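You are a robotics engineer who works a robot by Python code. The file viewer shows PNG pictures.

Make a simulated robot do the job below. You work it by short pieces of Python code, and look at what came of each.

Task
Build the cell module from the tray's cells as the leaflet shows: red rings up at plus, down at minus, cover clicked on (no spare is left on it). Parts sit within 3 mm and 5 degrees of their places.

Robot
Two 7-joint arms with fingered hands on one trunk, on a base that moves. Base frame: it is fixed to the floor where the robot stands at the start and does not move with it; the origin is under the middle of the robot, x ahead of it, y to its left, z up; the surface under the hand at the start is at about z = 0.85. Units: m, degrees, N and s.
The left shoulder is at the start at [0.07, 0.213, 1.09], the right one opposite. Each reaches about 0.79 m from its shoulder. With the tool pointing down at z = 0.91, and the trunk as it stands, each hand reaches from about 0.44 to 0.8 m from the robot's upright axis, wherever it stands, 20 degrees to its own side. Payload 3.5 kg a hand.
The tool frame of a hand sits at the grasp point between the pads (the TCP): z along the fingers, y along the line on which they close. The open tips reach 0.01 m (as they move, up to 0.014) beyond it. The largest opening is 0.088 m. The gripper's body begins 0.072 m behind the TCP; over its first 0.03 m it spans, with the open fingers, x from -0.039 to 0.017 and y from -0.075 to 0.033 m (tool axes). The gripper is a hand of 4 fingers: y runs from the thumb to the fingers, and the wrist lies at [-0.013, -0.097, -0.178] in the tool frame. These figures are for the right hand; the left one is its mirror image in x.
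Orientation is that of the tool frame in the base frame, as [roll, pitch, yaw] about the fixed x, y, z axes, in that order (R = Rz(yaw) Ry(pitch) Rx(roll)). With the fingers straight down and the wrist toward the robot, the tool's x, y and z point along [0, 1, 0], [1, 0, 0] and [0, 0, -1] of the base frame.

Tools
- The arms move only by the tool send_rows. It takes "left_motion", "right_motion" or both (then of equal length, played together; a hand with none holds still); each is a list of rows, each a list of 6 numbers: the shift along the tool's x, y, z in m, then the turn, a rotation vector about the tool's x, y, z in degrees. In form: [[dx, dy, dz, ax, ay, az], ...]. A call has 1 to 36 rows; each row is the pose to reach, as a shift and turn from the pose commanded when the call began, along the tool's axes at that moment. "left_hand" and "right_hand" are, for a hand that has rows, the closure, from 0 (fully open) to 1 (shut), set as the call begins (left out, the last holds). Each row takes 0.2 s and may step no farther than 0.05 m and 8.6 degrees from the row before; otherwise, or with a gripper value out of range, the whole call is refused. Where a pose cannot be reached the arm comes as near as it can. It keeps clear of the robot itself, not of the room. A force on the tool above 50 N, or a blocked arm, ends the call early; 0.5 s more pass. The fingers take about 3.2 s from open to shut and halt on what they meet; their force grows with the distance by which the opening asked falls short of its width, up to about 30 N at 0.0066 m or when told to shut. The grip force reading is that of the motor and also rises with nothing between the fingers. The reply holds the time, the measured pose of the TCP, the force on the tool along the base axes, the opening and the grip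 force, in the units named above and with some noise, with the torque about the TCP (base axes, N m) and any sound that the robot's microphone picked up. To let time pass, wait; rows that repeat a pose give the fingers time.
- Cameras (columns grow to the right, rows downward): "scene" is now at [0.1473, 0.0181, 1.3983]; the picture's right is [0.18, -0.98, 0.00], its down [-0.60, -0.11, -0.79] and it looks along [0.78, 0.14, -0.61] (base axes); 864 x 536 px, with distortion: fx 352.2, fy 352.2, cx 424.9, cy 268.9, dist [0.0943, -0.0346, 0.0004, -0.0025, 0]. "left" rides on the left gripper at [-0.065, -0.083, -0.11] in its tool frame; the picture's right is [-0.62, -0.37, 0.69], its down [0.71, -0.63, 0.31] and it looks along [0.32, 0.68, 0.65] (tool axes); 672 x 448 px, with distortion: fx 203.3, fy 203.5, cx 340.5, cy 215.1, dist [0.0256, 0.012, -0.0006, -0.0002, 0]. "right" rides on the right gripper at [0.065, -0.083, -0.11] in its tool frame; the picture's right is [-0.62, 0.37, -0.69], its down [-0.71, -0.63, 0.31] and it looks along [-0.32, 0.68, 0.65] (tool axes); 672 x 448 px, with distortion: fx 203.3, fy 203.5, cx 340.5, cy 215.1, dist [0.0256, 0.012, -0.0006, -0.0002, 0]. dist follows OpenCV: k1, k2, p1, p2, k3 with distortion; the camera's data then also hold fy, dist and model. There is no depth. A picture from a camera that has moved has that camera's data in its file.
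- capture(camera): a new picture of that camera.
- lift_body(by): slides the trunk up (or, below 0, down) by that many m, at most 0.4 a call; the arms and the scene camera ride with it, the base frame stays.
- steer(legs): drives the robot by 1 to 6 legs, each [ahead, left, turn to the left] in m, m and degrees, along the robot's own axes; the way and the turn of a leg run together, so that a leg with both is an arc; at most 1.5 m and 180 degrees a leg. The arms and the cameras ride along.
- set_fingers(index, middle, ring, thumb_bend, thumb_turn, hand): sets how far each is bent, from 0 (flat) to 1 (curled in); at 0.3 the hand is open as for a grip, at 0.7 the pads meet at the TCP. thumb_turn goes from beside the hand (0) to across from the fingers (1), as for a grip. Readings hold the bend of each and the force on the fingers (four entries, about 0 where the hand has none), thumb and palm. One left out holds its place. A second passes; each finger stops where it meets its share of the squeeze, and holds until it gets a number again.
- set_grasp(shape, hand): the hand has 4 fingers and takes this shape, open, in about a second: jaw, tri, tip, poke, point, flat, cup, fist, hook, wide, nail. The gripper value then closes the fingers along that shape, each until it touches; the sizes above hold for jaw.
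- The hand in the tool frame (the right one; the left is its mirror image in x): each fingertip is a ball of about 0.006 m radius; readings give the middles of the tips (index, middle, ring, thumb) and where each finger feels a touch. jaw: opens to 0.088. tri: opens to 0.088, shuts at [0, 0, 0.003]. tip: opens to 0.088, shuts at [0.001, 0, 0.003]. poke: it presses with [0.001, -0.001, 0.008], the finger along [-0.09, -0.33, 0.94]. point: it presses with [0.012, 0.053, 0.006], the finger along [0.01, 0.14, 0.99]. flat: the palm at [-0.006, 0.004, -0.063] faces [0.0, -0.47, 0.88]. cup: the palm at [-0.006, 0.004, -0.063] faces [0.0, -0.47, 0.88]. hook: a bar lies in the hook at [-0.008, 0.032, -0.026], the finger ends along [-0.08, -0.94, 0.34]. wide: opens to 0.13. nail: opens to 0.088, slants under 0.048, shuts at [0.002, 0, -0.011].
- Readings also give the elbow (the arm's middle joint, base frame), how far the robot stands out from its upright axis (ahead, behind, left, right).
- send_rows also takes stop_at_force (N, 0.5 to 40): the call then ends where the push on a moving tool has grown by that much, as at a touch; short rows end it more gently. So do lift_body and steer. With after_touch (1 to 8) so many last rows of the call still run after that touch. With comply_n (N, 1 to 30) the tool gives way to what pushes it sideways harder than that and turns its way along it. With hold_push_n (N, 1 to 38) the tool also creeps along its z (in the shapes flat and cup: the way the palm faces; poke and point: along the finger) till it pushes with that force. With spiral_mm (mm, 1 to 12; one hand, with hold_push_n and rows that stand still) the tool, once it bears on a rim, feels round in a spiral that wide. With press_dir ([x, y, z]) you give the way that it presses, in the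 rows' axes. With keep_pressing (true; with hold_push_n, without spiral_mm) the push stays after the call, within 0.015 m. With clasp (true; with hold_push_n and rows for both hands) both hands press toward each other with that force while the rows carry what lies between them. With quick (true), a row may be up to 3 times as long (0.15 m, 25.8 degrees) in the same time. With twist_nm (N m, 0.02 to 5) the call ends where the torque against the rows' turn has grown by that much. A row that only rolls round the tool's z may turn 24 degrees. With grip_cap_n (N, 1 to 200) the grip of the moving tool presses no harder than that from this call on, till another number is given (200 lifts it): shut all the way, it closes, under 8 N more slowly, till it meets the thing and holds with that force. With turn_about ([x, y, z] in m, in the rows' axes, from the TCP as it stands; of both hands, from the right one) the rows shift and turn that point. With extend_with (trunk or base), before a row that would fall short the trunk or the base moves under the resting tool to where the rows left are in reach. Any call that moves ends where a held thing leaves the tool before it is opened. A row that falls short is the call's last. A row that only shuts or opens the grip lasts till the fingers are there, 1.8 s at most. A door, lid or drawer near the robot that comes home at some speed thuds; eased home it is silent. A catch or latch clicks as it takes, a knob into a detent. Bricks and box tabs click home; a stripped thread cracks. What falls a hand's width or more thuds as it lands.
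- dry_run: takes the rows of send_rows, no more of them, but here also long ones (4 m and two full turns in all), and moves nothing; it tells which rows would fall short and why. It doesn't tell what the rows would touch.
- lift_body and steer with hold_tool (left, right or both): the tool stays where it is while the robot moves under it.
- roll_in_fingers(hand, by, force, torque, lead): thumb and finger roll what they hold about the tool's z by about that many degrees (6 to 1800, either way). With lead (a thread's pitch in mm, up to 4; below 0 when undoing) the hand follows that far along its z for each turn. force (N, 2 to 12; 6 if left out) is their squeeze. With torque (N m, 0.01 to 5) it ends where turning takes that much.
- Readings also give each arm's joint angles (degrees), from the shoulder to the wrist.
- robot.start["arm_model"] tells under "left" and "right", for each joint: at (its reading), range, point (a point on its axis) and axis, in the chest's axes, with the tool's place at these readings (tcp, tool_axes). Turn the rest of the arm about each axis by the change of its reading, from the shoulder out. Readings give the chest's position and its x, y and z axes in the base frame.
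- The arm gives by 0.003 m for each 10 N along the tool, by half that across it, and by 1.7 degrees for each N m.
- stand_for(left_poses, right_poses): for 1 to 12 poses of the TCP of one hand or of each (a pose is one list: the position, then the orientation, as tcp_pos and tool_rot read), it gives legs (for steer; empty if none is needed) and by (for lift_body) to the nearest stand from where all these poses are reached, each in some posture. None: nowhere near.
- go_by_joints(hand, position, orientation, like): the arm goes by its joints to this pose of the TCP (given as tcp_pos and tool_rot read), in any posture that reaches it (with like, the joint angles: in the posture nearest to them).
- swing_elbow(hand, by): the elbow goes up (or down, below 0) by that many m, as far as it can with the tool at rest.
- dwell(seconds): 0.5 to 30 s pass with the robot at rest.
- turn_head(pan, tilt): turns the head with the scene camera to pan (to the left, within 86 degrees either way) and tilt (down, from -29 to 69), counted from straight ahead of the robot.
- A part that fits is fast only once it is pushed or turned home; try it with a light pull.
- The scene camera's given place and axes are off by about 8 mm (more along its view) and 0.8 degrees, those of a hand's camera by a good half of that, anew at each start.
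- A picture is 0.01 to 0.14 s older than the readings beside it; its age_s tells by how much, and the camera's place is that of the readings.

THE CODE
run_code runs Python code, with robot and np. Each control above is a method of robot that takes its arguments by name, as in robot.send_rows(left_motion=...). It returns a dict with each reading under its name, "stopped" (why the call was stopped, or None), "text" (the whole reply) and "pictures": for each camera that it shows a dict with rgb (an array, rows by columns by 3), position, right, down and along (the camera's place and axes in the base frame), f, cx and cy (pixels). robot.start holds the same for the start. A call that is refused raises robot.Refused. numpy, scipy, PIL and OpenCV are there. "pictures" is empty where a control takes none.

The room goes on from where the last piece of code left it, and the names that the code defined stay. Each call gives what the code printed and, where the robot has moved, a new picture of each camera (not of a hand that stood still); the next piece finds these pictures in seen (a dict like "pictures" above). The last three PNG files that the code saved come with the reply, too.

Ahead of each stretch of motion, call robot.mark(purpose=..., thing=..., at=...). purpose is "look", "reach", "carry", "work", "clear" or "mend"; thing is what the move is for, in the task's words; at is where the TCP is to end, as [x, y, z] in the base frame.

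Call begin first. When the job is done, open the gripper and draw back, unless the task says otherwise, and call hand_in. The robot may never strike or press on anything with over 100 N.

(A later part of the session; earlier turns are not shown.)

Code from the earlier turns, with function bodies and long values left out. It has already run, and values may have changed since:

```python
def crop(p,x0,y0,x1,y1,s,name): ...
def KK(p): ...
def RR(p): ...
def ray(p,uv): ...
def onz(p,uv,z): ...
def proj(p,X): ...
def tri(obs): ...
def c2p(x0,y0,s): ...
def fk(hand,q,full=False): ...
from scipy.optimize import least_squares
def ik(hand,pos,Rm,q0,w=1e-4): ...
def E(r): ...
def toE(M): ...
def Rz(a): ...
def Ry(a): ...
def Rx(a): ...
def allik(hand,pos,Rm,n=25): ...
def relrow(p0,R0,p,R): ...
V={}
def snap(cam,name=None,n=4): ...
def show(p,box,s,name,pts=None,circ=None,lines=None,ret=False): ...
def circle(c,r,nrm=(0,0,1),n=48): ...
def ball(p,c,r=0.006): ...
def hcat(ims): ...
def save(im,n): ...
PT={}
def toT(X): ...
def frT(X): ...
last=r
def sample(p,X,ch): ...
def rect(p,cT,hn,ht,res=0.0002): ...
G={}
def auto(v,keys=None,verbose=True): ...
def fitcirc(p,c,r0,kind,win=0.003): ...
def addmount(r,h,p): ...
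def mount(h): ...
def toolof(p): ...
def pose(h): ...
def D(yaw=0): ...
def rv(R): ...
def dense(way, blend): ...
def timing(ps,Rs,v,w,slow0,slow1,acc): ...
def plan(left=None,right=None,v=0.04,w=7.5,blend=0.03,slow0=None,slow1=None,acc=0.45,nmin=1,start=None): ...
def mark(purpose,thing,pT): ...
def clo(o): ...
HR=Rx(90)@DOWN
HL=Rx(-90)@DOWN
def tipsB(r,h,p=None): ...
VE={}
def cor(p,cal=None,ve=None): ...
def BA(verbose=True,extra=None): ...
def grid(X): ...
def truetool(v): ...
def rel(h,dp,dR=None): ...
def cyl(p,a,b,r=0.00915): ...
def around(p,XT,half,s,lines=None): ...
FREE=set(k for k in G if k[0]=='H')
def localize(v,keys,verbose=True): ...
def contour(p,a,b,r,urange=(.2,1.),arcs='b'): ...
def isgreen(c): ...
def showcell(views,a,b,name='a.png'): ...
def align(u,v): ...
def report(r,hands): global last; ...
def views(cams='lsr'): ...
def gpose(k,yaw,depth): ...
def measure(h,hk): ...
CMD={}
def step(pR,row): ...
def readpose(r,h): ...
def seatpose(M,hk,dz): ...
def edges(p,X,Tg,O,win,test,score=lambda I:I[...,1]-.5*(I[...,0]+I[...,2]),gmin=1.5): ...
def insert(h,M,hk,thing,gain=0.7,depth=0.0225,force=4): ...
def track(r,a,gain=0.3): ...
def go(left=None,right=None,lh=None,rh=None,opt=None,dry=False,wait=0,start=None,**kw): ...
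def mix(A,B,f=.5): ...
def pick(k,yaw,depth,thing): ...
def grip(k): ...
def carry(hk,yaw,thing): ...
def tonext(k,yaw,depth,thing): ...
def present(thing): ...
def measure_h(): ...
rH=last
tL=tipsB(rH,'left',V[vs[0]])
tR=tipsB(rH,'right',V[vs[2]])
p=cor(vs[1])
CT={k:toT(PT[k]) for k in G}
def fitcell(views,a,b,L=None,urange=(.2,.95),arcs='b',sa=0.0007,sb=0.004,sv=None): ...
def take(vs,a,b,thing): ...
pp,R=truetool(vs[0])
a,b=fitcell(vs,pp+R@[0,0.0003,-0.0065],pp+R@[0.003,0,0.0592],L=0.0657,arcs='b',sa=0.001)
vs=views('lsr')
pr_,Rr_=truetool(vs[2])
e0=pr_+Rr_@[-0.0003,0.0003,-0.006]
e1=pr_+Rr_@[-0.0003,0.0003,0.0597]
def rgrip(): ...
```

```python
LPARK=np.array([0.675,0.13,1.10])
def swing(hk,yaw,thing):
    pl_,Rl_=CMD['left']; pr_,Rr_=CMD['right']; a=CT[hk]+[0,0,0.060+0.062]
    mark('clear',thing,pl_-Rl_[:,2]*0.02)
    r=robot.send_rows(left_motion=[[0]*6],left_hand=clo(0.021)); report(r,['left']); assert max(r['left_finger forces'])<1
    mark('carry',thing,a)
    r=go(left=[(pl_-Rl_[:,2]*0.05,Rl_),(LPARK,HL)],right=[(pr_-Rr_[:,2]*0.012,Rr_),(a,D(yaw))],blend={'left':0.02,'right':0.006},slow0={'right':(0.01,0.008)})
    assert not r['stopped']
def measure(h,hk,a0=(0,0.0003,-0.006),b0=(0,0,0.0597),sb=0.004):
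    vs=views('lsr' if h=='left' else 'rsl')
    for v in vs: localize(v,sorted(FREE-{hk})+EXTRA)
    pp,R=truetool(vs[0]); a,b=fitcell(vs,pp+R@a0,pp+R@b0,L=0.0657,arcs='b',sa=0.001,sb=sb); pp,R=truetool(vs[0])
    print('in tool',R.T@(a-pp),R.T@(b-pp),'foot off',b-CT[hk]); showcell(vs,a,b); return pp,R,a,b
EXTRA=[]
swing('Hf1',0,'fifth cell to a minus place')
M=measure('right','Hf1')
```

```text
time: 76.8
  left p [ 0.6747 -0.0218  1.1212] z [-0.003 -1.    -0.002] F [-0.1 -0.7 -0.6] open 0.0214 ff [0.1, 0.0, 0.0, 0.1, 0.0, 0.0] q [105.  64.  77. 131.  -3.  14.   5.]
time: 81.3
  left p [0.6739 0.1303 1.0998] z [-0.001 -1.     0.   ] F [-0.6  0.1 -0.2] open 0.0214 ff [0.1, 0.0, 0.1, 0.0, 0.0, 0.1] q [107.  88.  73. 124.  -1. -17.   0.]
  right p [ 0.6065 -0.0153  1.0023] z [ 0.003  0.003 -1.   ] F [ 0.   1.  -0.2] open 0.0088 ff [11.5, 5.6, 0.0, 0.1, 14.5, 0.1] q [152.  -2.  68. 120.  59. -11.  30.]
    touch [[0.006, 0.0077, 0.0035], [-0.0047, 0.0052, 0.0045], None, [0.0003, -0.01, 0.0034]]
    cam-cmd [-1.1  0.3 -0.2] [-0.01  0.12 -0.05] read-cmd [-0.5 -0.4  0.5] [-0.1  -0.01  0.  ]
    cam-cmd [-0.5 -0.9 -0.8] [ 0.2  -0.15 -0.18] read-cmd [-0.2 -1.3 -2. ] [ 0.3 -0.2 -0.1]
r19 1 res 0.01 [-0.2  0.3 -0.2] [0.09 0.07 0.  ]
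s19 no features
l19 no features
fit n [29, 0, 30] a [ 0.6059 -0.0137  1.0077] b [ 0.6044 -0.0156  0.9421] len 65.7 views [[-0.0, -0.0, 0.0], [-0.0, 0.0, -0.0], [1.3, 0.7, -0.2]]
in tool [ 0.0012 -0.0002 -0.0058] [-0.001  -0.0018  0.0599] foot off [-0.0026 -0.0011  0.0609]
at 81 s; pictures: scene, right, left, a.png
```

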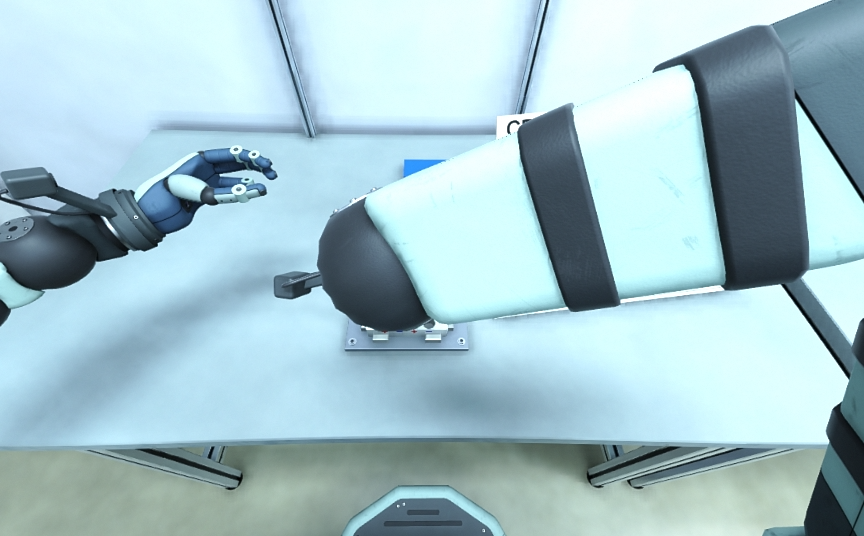

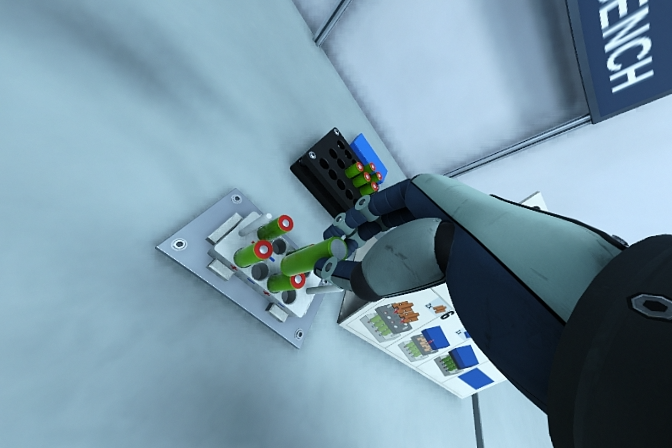

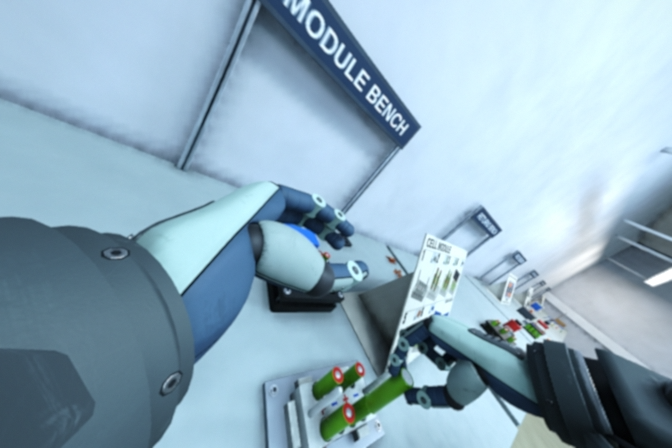

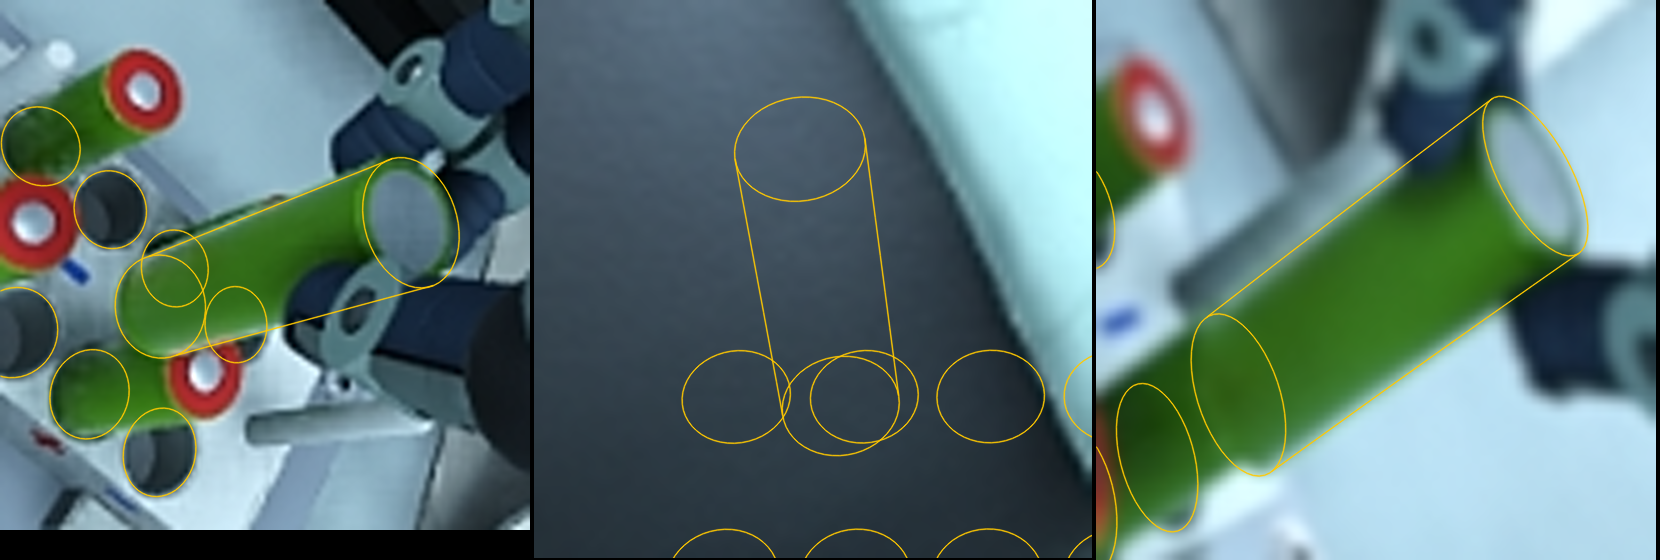

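```python
def fitcirc(p,c,r0,kind,win=0.003):
    rgb=p['rgb'].astype(float)
    ch={'hole':lambda:rgb.mean(2),'cell':lambda:-(rgb[...,0]-.5*rgb[...,1]-.3*rgb[...,2]),'disc':lambda:-rgb[...,2]}[kind]()
    c=np.array(c,float); a=np.linspace(0,2*np.pi,48,endpoint=False); d=np.c_[np.cos(a),np.sin(a),0*a]
    if (c-p['position'])@p['along']<0.03: return None
    for it in range(3):
        rs=np.linspace(r0-win,r0+win,61); X=c+d[:,None,:]*rs[None,:,None]
        I,uv=sample(p,X,ch)
        if uv.min()<1 or uv[:,0].max()>ch.shape[1]-2 or uv[:,1].max()>ch.shape[0]-2: return None
        g=np.gradient(I,axis=1); gm=g.max(1); w=np.clip(g-0.6*gm[:,None],0,None)+1e-12; re=(w*rs).sum(1)/w.sum(1)
        Q=c[:2]+d[:,:2]*re[:,None]; ok=gm>0.3*np.median(gm)
        if ok.sum()<20: return None
        f=least_squares(lambda x:(np.linalg.norm(Q[ok]-x[:2],axis=1)-x[2])*1e3,np.r_[c[:2],r0],loss='cauchy',f_scale=.25,x_scale=1e-3)
        c[:2]=f.x[:2]
    e=np.sort(np.abs(f.fun))
    return c,f.x[2],e[int(.75*len(e))],np.median(I[:,-1]-I[:,0])
localize('r19',sorted(FREE)); localize('s18',sorted(FREE))
for hk in ['Hf0','Hb0','Hf2','Hb2']:
    k='CM'+hk[1:]; X=frT(CT[hk]+[0,0,0.046]); obs=[]
    for v in ['r19','s18','l15']:
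        if v=='l15' and hk=='Hb2': continue
        f=fitcirc(cor(v),X,.0088,'cell')
        if f and f[2]<.5: obs.append((cor(v),proj(cor(v),f[0])[0]))
    if len(obs)>1:
        PT[k],e=tri(obs); EXTRA.append(k); print(k,toT(PT[k])-CT[hk],e)
def topfit(v,a):
    f=fitcirc(cor(v),frT(a),.0076,'disc',0.002); print('disc r %.1f e %.2f'%(f[1]*1e3,f[2]),np.round((toT(f[0])-a)*1e3,1)); return toT(f[0]),f[2]
vs=['r19','s19','l19']; VE.pop('l19')
for v in ['r19','l19']: localize(v,sorted(FREE)+EXTRA)
pp,R=truetool('r19'); a0,_=topfit('r19',pp+R@[0,0,-0.006])
a,b=fitcell(vs,a0,pp+R@[0,0,0.0597],L=0.0657,arcs='b',sa=0.0003); pp,R=truetool('r19')
print('in tool',R.T@(a-pp),R.T@(b-pp),'foot off',b-CT['Hf1']); showcell(vs,a,b); M=(pp,R,a,b)
show(V['l19'],(360,225,440,295),12,'b.png')
for uv in [(392,260),(397,272),(388,248),(405,272)]: print(toT(onz(cor('l19'),uv,0.853)))
```

```text
r19 3 res 0.05 [-0.1  0.3 -0.2] [ 0.09  0.07 -0.01]
s18 4 res 0.10 [-0.  0. -0.] [0.   0.02 0.  ]
CMf0 [0.0005 0.0001 0.0446] [array([-0.3,  0.2]), array([ 0.1, -0. ]), array([-0.3, -0.2])]
CMb0 [ 0.0008 -0.0001  0.0446] [array([-0.3,  0.2]), array([ 0. , -0.1]), array([-0.3, -0.3])]
CMf2 [ 0.     -0.0001  0.0458] [array([0. , 0.2]), array([-0.4, -0.2])]
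r19 5 res 0.07 [-0.4  0.4 -0.7] [0.01 0.02 0.06]
l19 no features
disc r 7.2 e 0.37 [-0.8  1.9 -0. ]
fit n [27, 0, 30] a [ 0.6053 -0.0129  1.0076] b [ 0.6041 -0.0155  0.942 ] len 65.7 views [[-0.0, -0.0, 0.0], [-0.0, 0.0, -0.0], [0.9, 0.7, -0.2]]
in tool [ 0.0019 -0.0008 -0.006 ] [-0.0009 -0.0021  0.0596] foot off [-0.0029 -0.0011  0.0608]
[ 1.0223 -0.6062  0.853 ]
[ 0.9489 -0.5717  0.853 ]
[ 1.1126 -0.6594  0.853 ]
[ 0.9617 -0.6563  0.853 ]
at 81 s; pictures: a.png, b.png
```

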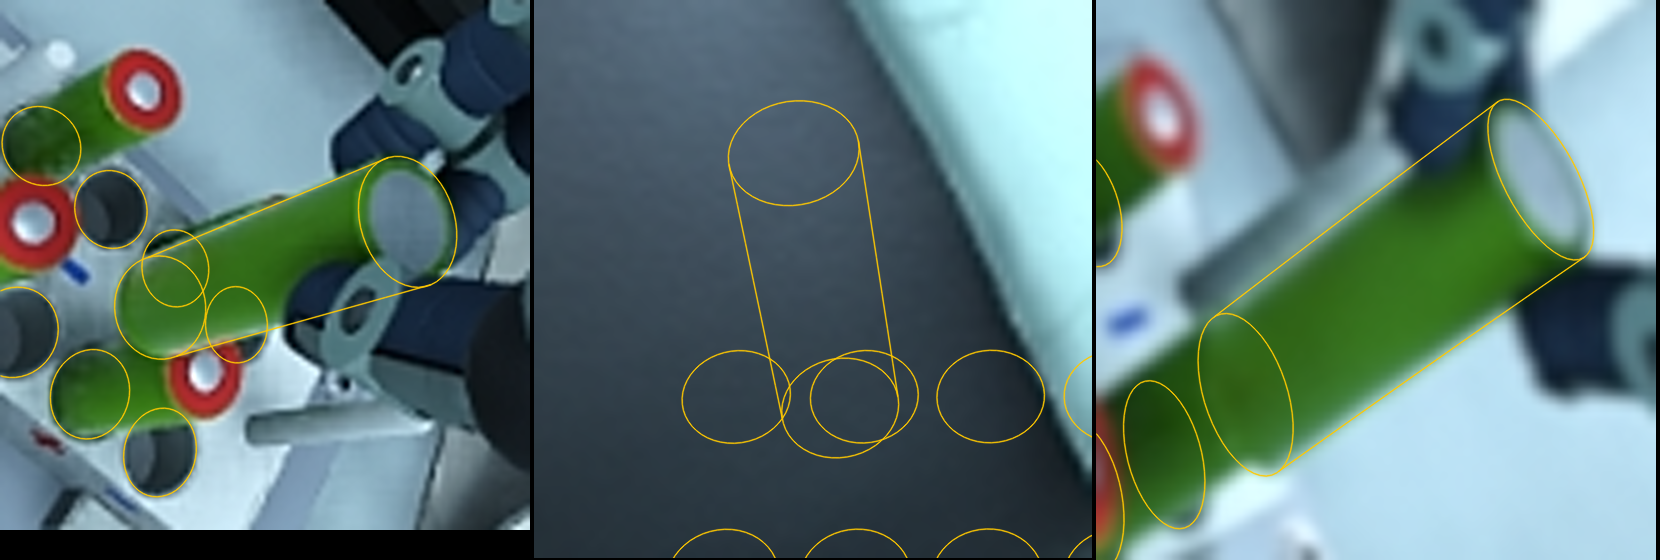

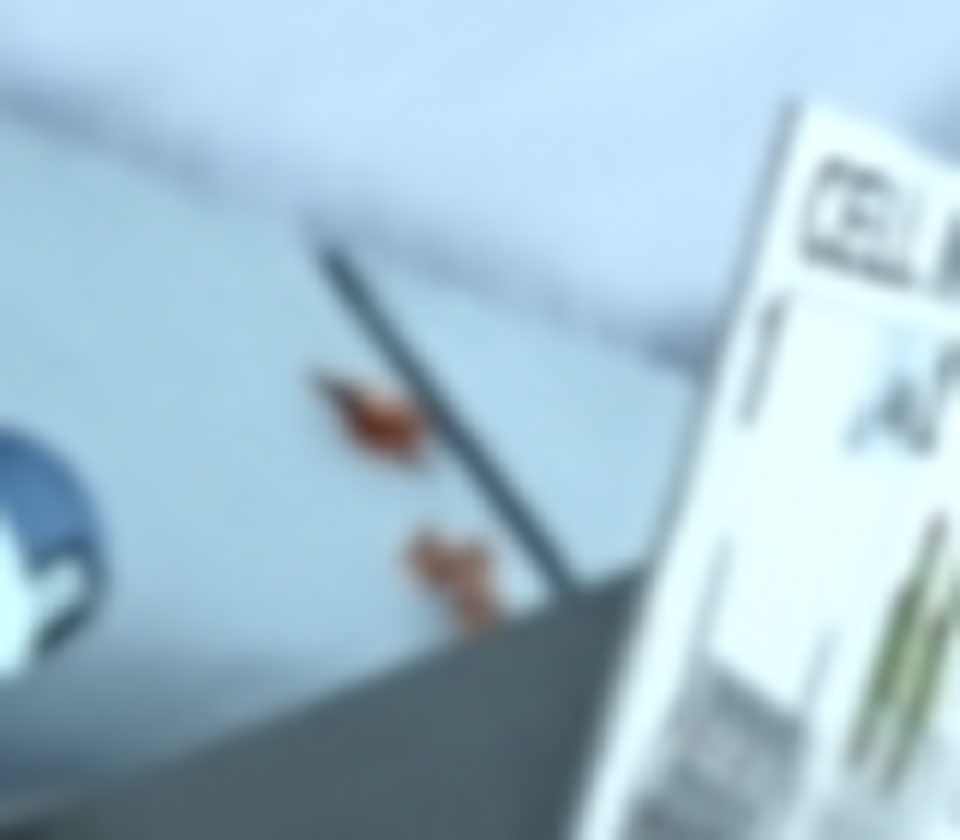

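```python
def lower(M,hk,thing):
    w1=seatpose(M,hk,0.05); w=seatpose(M,hk,0.006); mark('carry',thing,w[0])
    r=go(right=[w1,w],start={'right':mix(CMD['right'],M[:2],.6)},v=0.014,w=1.5,blend=0.008,acc=0.6); assert np.linalg.norm(r['right_wrist_force'])<3
    pp,R,a,b=M; a0,b0=R.T@(a-pp),R.T@(b-pp)
    vs=views('rsl')
    for v in vs: localize(v,sorted(FREE-{hk})+EXTRA)
    pp,R=truetool(vs[0]); print('predicted foot off',pp+R@b0-CT[hk])
    a,b=fitcell(vs,pp+R@a0,pp+R@b0,L=0.0657,arcs='b',sa=0.0005,sb=0.0007); pp,R=truetool(vs[0])
    print('in tool',R.T@(a-pp),R.T@(b-pp),'foot off',b-CT[hk]); showcell(vs,a,b); return pp,R,a,b
M=lower(M,'Hf1','fifth cell to a minus place')
```

```text
time: 83.0
  right p [ 0.6097 -0.0154  0.9465] z [ 0.017  0.037 -0.999] F [-0.4  0.1 -0.7] open 0.0084 ff [12.2, 8.8, 0.0, 0.0, 15.0, 0.0] q [146.  -5.  64. 124.  57.   1.  36.]
    touch [[0.0059, 0.0075, 0.0047], [-0.0031, 0.0056, 0.0052], None, [0.0003, -0.0104, 0.0035]]
    cam-cmd [ 1.3  0.8 -0.9] [-0.28  0.22 -0.17] read-cmd [ 2.4 -0.7 -2.5] [-0.23  0.15 -0.14]
r20 2 res 0.04 [-0.3 -0.4 -0.1] [-0.04  0.07 -0.  ]
s20 no features
l20 no features
predicted foot off [ 0.001  -0.0002  0.0055]
fit n [25, 0, 16] a [ 0.6081 -0.0137  0.9519] b [ 0.6077 -0.0119  0.8862] len 65.7 views [[-0.0, -0.1, -0.0], [0.0, -0.0, -0.0], [1.5, -1.1, 1.0]]
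in tool [ 0.0024 -0.001  -0.0056] [ 0.0019 -0.0024  0.0601] foot off [0.0006 0.0025 0.0051]
at 83 s; pictures: scene, right, a.png
```

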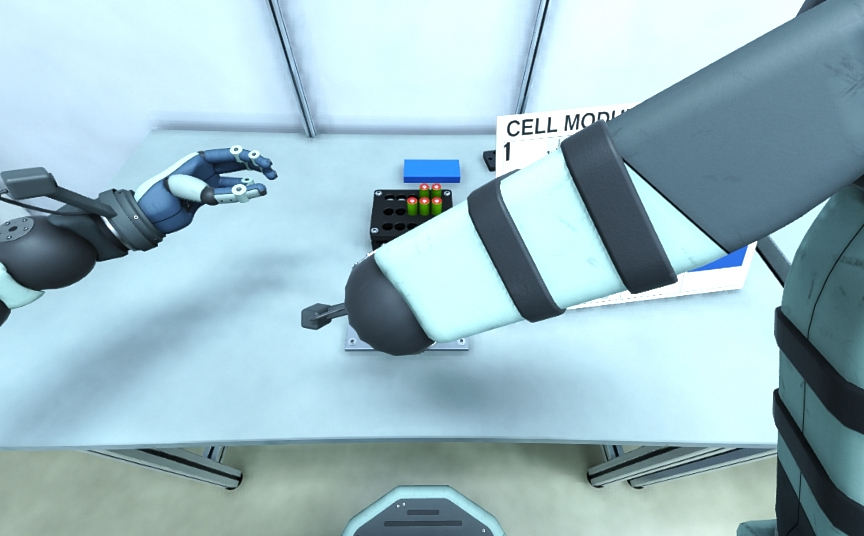

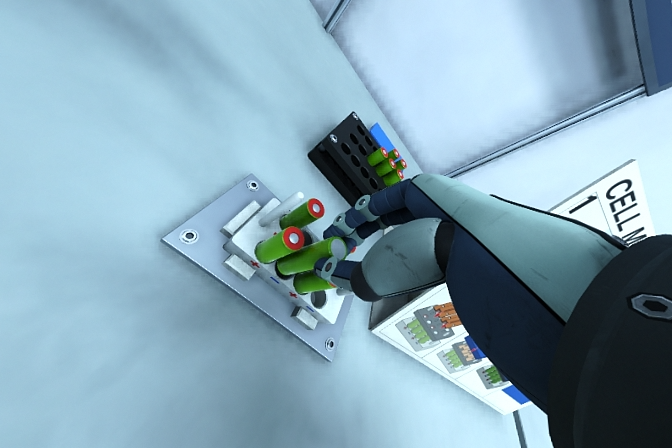

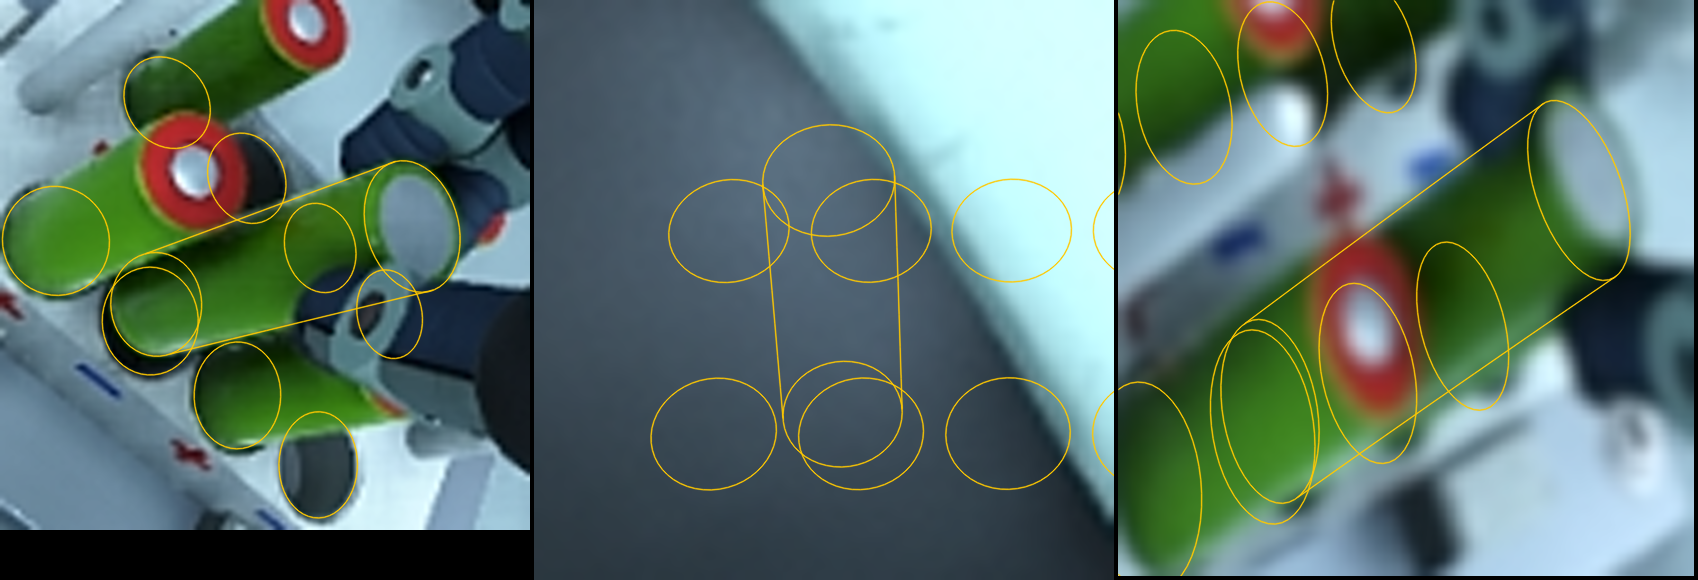

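```python
ims=[]
for v in ['r19','r20']:
    pp,R=truetool(v); p=cor(v); p=dict(p,rgb=(255*(p['rgb']/255.)**.7).astype(np.uint8))
    ims.append(show(p,(262,222,357,292),9,'',lines=cyl(p,pp+R@[0.0019,-0.0008,-0.006],pp+R@[-0.0009,-0.0021,0.0596],.009)+[circle(PT['Hf1'],.0095)],ret=True))
save(hcat(ims),'a.png')
```

```text
at 83 s; pictures: a.png
```

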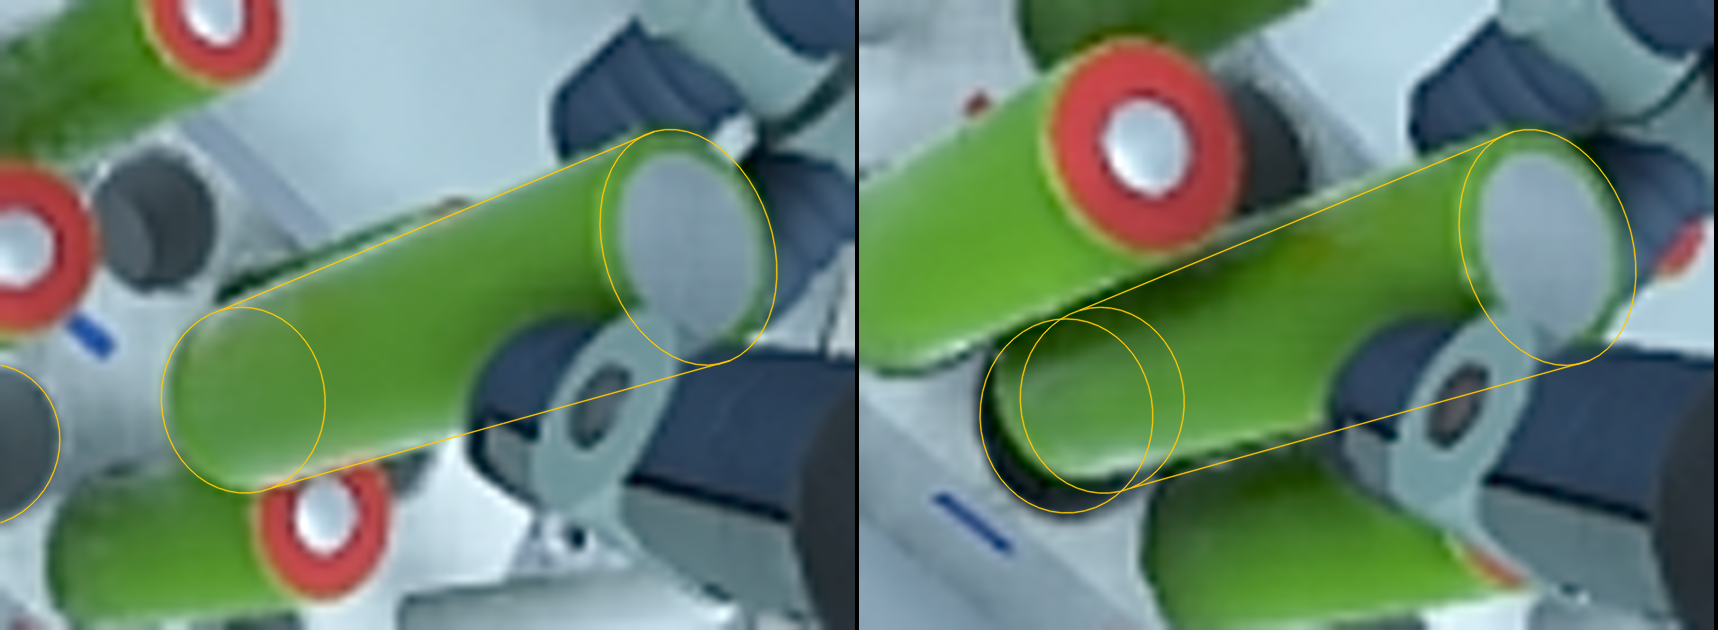

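```python
pp,R=truetool('r20')
a,b=fitcell(['r20'],pp+R@[0.0019,-0.0008,-0.006],pp+R@[0.0022,-0.0028,0.0596],L=0.0657,arcs='b',sa=0.0002,sb=0.003); pp,R=truetool('r20')
print('in tool',R.T@(a-pp),R.T@(b-pp),'foot off',b-CT['Hf1']); showcell(['r20'],a,b); M=(pp,R,a,b)
d=insert('right',M,'Hf1','fifth cell to a minus place',gain=1.0)
```

```text
fit n [25] a [ 0.6084 -0.0142  0.9524] b [ 0.6074 -0.0115  0.8867] len 65.7 views [[-0.0, -0.0, 0.0]]
in tool [ 0.002  -0.0007 -0.006 ] [ 0.0023 -0.0027  0.0597] foot off [0.0004 0.0029 0.0056]
time: 86.0 | stopped in row 11 (right hand): the force on the tool changed by as much as was asked; the commanded pose now lies on the row's line, as far along as the tool got
  right p [ 0.6072 -0.0162  0.9226] z [ 0.032 -0.004 -0.999] F [-0.2  0.3  1.3] open 0.0084 ff [12.4, 8.9, 0.0, 0.0, 15.0, 0.0] q [144. -10.  63. 124.  57.   3.  39.]
    touch [[0.0057, 0.0073, 0.0034], [-0.0039, 0.0056, 0.0047], None, [-0.0004, -0.0107, 0.003]]
    cam-cmd [-0.5  0.3  0.5] [-0.2   0.07  0.07] read-cmd [-0.4 -0.2 -0.5] [-0.1   0.11 -0.  ]
depth 18.3 mm
at 86 s; pictures: scene, right, a.png
```

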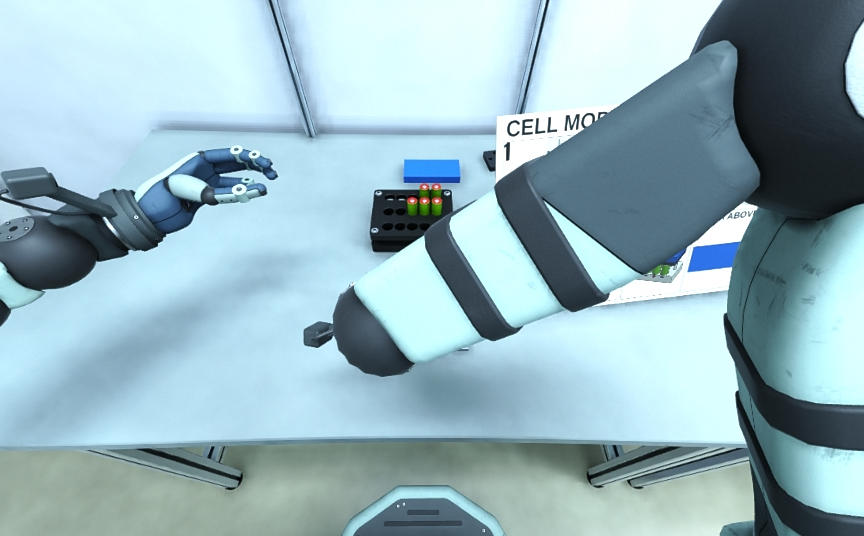

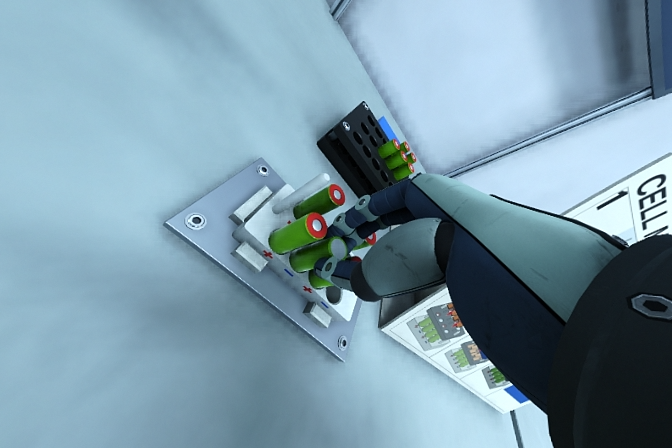

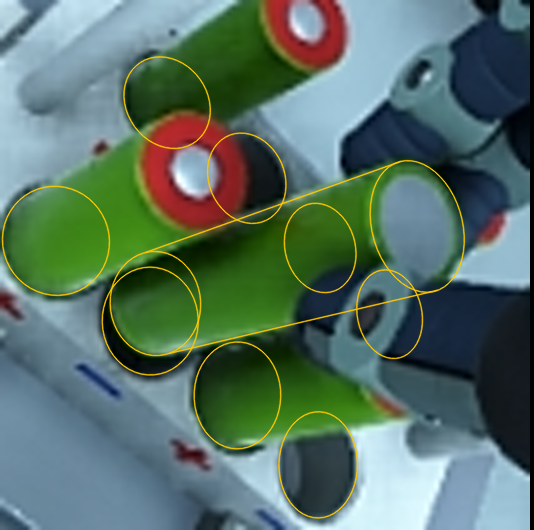

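```python
RPARK=np.array([0.672,-0.20,1.125])
def both_next(k,yaw,depth,thing):
    p0,R0=CMD['right']; g,Rg=gpose(k,yaw,depth)
    mark('reach',thing,g+[0,0,0.02])
    r=go(right=[(p0+[0,0,0.065],R0),(RPARK,HR)],left=[(g+[0,0,0.06],Rg),(g+[0,0,0.02],Rg)],rh=clo(0.020),wait=2,blend=0.022,slow0={'right':(0.015,0.012)})
    assert not r['stopped']
def measure_h():
    vs=views('lsr'); pp,R=truetool(vs[0])
    a,b=fitcell(vs,pp+R@[0,0.0003,-0.0065],pp+R@[0.002,0,0.0592],L=0.0657,arcs='b',sa=0.001)
    pp,R=truetool(vs[0]); print('in tool',R.T@(a-pp),R.T@(b-pp)); showcell(vs,a,b); return vs,a,b
FREE.discard('Hf1')
both_next('Cf2',-3,0.0045,'sixth cell in the tray')
snap('scene','sA')
pick('Cf2',-3,0.0045,'sixth cell in the tray')
p=cor(snap('scene','sB')); q=cor(snap('right','rB')); save(hcat([show(p,(360,90,560,350),3,'',ret=True),q['rgb']]),'b.png')
present('sixth cell to the other hand, to turn its red ring down')
vs,a,b=measure_h()
```

```text
time: 91.8
  left p [ 0.8349 -0.0299  0.9377] z [ 0.002 -0.003 -1.   ] F [-0.9  0.6 -0.2] open 0.0214 ff [0.0, 0.0, 0.0, 0.0, 0.1, 0.0] q [118.   4.  58.  73.  55.  -1. -20.]
  right p [ 0.6726 -0.1983  1.1245] z [-0.  1. -0.] F [ 0.1  0.1 -0.6] open 0.0204 ff [0.0, 0.1, 0.0, 0.0, 0.0, 0.1] q [130.  83.  52. 128.  -2. -10.   4.]
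    cam-cmd [0.7 1.4 0.3] [-0.15 -0.09  0.21] read-cmd [ 1.6 -0.2 -0.1] [-0.21 -0.19  0.2 ]
    cam-cmd [ 0.6  1.7 -0.5] [-0.   -0.04  0.01] read-cmd [-0.7 -1.  -1.2] [-0.09 -0.05  0.  ]
l21 3 res 0.04 [ 0.1 -1.4 -0.2] [-0.1   0.   -0.03]
time: 93.3
  left p [ 0.833  -0.0313  0.9175] z [ 0.001 -0.001 -1.   ] F [-0.3 -0.4  0.1] open 0.0214 ff [0.1, 0.1, 0.0, 0.0, 0.1, 0.0] q [117.   4.  58.  74.  54.   1. -20.]
    cam-cmd [-0.9 -0.4  0. ] [-0.15 -0.09 -0.22] read-cmd [-0.7 -1.5  0.5] [-0.22 -0.02 -0.23]
   aim [ 0.8342 -0.0312  0.9174]
time: 94.8
  left p [ 0.8331 -0.0313  0.9176] z [ 0.001 -0.001 -1.   ] F [ 0.4 -0.1  0.2] open 0.0138 ff [4.2, 4.0, 0.1, 0.0, 8.3, 0.0] q [117.   4.  58.  74.  54.   1. -20.]
    touch [[-0.0053, 0.0087, 0.0023], [0.0054, 0.0095, 0.0025], None, [0.0006, -0.0083, 0.0023]]
time: 99.5
  left p [ 0.6751 -0.0228  1.1198] z [-0.001 -1.    -0.002] F [-0.1  0.6 -0.1] open 0.0125 ff [3.9, 4.8, 0.1, 0.0, 8.7, 0.1] q [100.  64.  83. 132.  -0.  14.   5.]
    touch [[-0.0045, 0.0088, 0.0026], [0.0055, 0.0085, 0.0032], None, [0.0016, -0.0087, 0.0021]]
  right p [ 0.6755 -0.1085  1.1203] z [-0.001  1.    -0.   ] F [-0.8  0.6  0.8] open 0.0268 ff [0.0, 0.0, 0.1, 0.0, 0.0, 0.0] q [124.  66.  53. 131. -12.   8.   6.]
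    cam-cmd [ 0.1 -0.3 -0.2] [ 0.14  0.14 -0.08] read-cmd [-1.2 -0.  -2.5] [0.13 0.16 0.1 ]
    cam-cmd [ 0.5 -1.   0.3] [-0.02 -0.02  0.08] read-cmd [ 0.8 -1.4 -1.9] [-0.09 -0.05 -0.  ]
fit n [35, 39, 37] a [ 0.6763 -0.0157  1.1179] b [ 0.6752 -0.0813  1.1152] len 65.7 views [[0.1, 0.9, -1.9], [0.2, -0.1, 0.2], [-2.0, 0.6, -0.6]]
in tool [-0.      0.0011 -0.0062] [0.0026 0.0002 0.0594]
at 100 s; pictures: scene, right, left, b.png, a.png
```

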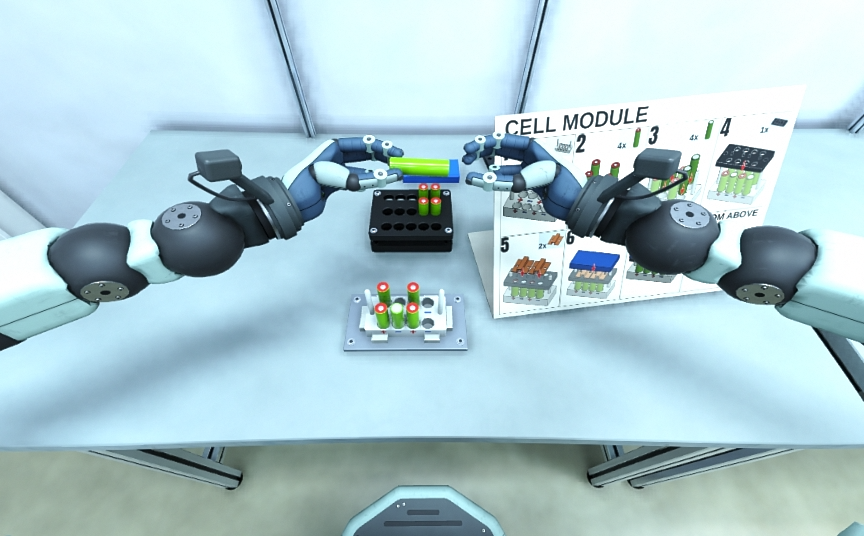

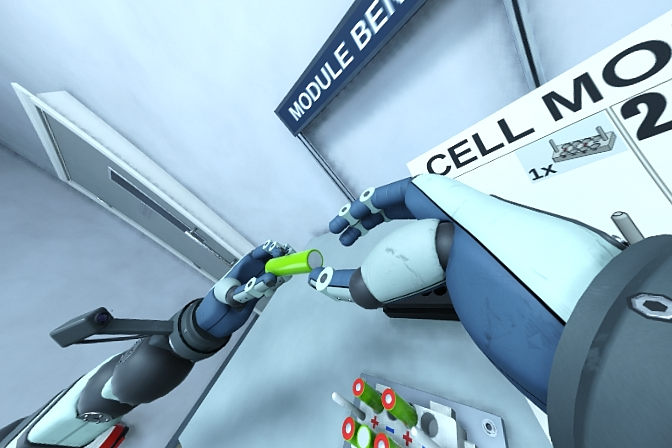

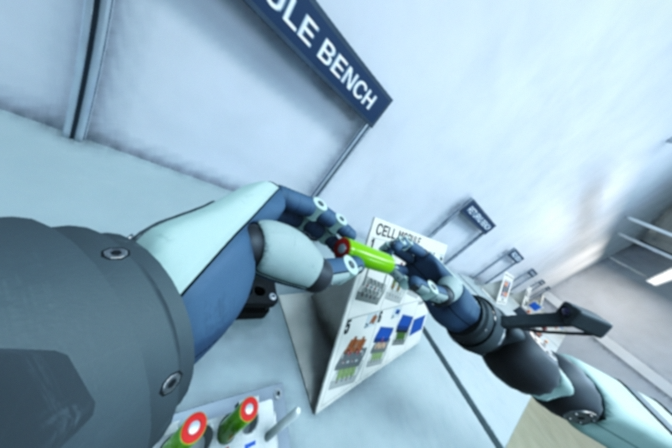

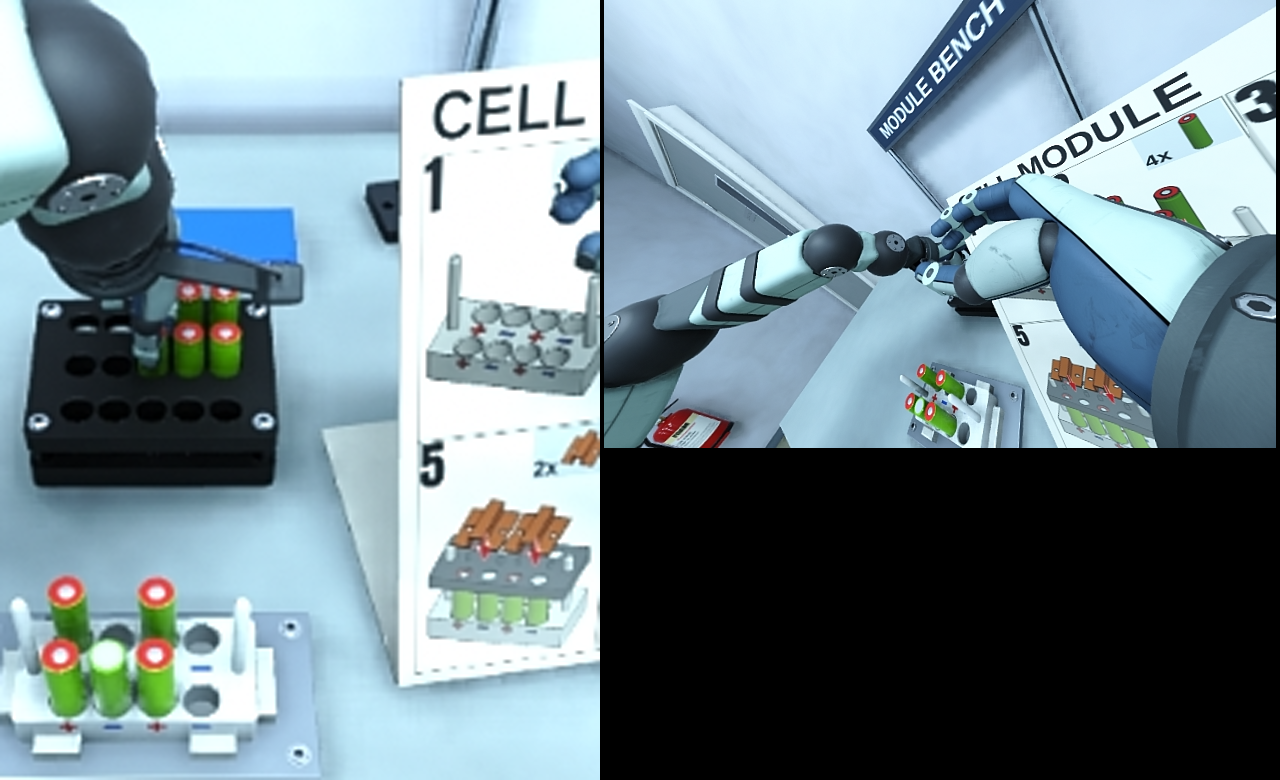

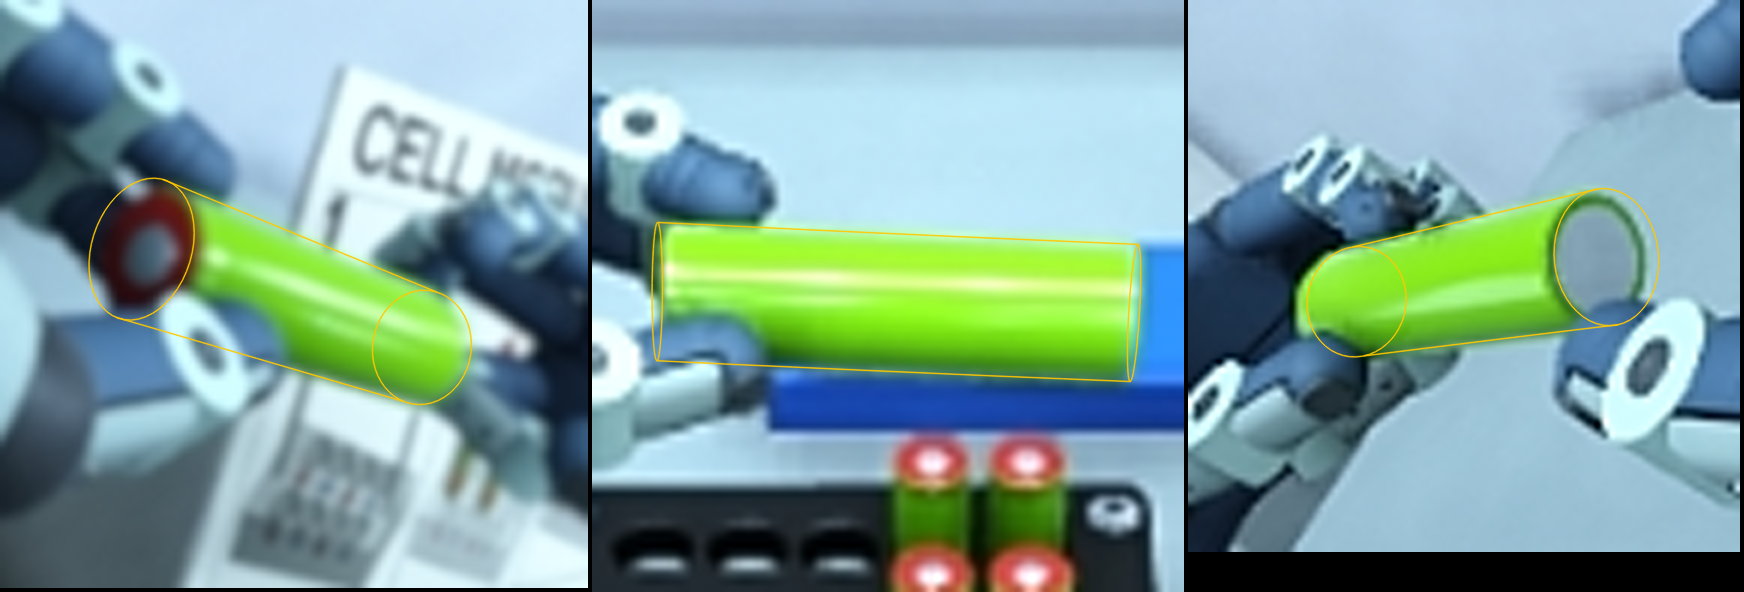

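```python
def take(vs,a,b,thing):
    pr_,Rr_=truetool(vs[2]); print('in right tool',Rr_.T@(b-pr_),Rr_.T@(a-pr_))
    Rg=align(HR[:,2],a-b)@HR; g=b-Rg@[-0.0003,0.0011,-0.0055]
    mark('reach',thing,g)
    r=go(right=[(g-Rg[:,2]*0.014,Rg),(g,Rg)],start={'right':mix(CMD['right'],(pr_,Rr_),.7)},rh=clo(0.023),v=0.01,w=2,blend=0.006,acc=0.6)
    print('  aim',g); assert max(r['right_finger forces'])<1.5
def rgrip():
    r=robot.send_rows(right_motion=[[0]*6],right_hand=1,grip_cap_n=12); report(r,['left','right'])
    ff=r['right_finger forces']; assert min(ff[0],ff[1])>2 and ff[4]>5 and r['right_opening']>0.007
def measure_r(hk):
    vs=views('rl')
    for v in vs: localize(v,sorted(FREE)+EXTRA)
    pp,R=truetool(vs[0]); a0,e=topfit(vs[0],pp+R@[0,0,-0.005])
    a,b=fitcell(vs,a0,pp+R@[0,0,0.0607],L=0.0657,arcs='b',sa=0.0004); pp,R=truetool(vs[0])
    print('in tool',R.T@(a-pp),R.T@(b-pp),'foot off',b-CT[hk]); showcell(vs,a,b,'b.png'); return pp,R,a,b
def lower(M,hk,thing):
    w1=seatpose(M,hk,0.05); w=seatpose(M,hk,0.006); mark('carry',thing,w[0])
    r=go(right=[w1,w],start={'right':mix(CMD['right'],M[:2],.6)},v=0.014,w=1.5,blend=0.008,acc=0.6); assert np.linalg.norm(r['right_wrist_force'])<3
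    pp,R,a,b=M; a0,b0=R.T@(a-pp),R.T@(b-pp)
    vs=views('r'); localize(vs[0],sorted(FREE-{hk})+EXTRA)
    pp,R=truetool(vs[0]); print('predicted foot off',pp+R@b0-CT[hk])
    a,b=fitcell(vs,pp+R@a0,pp+R@b0,L=0.0657,arcs='b',sa=0.0002,sb=0.002); pp,R=truetool(vs[0])
    print('in tool',R.T@(a-pp),R.T@(b-pp),'foot off',b-CT[hk])
    p=cor(vs[0]); p=dict(p,rgb=(255*(p['rgb']/255.)**.7).astype(np.uint8))
    show(p,(240,190,370,320),7,'a.png',lines=cyl(p,a,b,.009)+[circle(PT[k],.0095) for k in FREE]+[circle(PT[k],.009) for k in EXTRA]); return pp,R,a,b
take(vs,a,b,'sixth cell, by its free end'); rgrip()
swing('Hf3',4,'sixth cell to a minus place')
M=measure_r('Hf3')
```

```text
in right tool [-0.0045  0.0018  0.0266] [-0.0017  0.0029  0.0923]
time: 100.8
  right p [ 0.6743 -0.0766  1.1172] z [0.018 0.999 0.041] F [ 1.5  0.8 -0.3] open 0.0229 ff [0.1, 0.0, 0.1, 0.0, 0.0, 0.0] q [120.  59.  54. 132. -18.  17.   5.]
    cam-cmd [-1.1 -0.8  1.4] [-0.04  0.13 -0.08] read-cmd [-2.  -0.3 -1.1] [-0.08  0.02 -0.15]
  aim [ 0.6742 -0.0758  1.1157]
time: 102.3
  left p [ 0.6751 -0.0225  1.1197] z [-0.002 -1.    -0.002] F [-1.2  0.7  0.8] open 0.0125 ff [3.8, 4.6, 0.1, 0.0, 8.9, 0.0] q [100.  64.  83. 132.  -0.  14.   5.]
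    touch [[-0.0045, 0.0078, 0.003], [0.0062, 0.0081, 0.0026], None, [0.0002, -0.0076, 0.0023]]
  right p [ 0.6745 -0.0768  1.1168] z [0.018 0.999 0.04 ] F [0.3 0.4 0.1] open 0.0125 ff [3.8, 5.0, 0.1, 0.0, 7.9, 0.0] q [120.  59.  54. 132. -18.  17.   5.]
    touch [[0.0056, 0.0069, 0.0034], [-0.0055, 0.0083, 0.0031], None, [0.0013, -0.0092, 0.0015]]
time: 103.8
  left p [ 0.6751 -0.0225  1.1196] z [-0.001 -1.    -0.002] F [-0.2  0.4  0.1] open 0.0206 ff [0.0, 0.0, 0.0, 0.0, 0.1, 0.0] q [100.  64.  83. 132.  -0.  14.   5.]
time: 108.2
  left p [0.6744 0.1293 1.1   ] z [-0.001 -1.     0.   ] F [ 0.2 -0.1  0.3] open 0.0216 ff [0.1, 0.0, 0.1, 0.1, 0.0, 0.0] q [100.  88.  79. 124.  -0. -17.   0.]
  right p [ 0.6074 -0.0587  1.0045] z [-0.002 -0.002 -1.   ] F [-0.  -0.1  0. ] open 0.0106 ff [6.3, 7.5, 0.0, 0.1, 10.9, 0.0] q [157.   6.  61. 128.  50.  -8.  25.]
    touch [[0.0051, 0.007, 0.0034], [-0.005, 0.0067, 0.0038], None, [0.0014, -0.01, 0.002]]
    cam-cmd [-0.6 -0.7 -0. ] [-0.02  0.13 -0.05] read-cmd [ 1.2 -0.8 -0.1] [-0.02  0.2  -0.1 ]
    cam-cmd [0.6 0.5 1.3] [-0.11  0.1  -0.11] read-cmd [-0.5 -0.4 -0.8] [-0.1  -0.01 -0.  ]
r23 5 res 0.11 [-0.6 -0.1 -2. ] [0.05 0.02 0.11]
l23 no features
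disc r 7.2 e 0.20 [-0.1  0.4 -0. ]
fit n [36, 40] a [ 0.6067 -0.0583  1.0077] b [ 0.606  -0.0604  0.9421] len 65.7 views [[-0.0, -0.0, 0.0], [1.0, 1.5, -1.6]]
in tool [ 0.0003 -0.0001 -0.0053] [-0.0017 -0.0008  0.0604] foot off [-0.0008 -0.0012  0.0609]
at 108 s; pictures: scene, right, left, b.png
```

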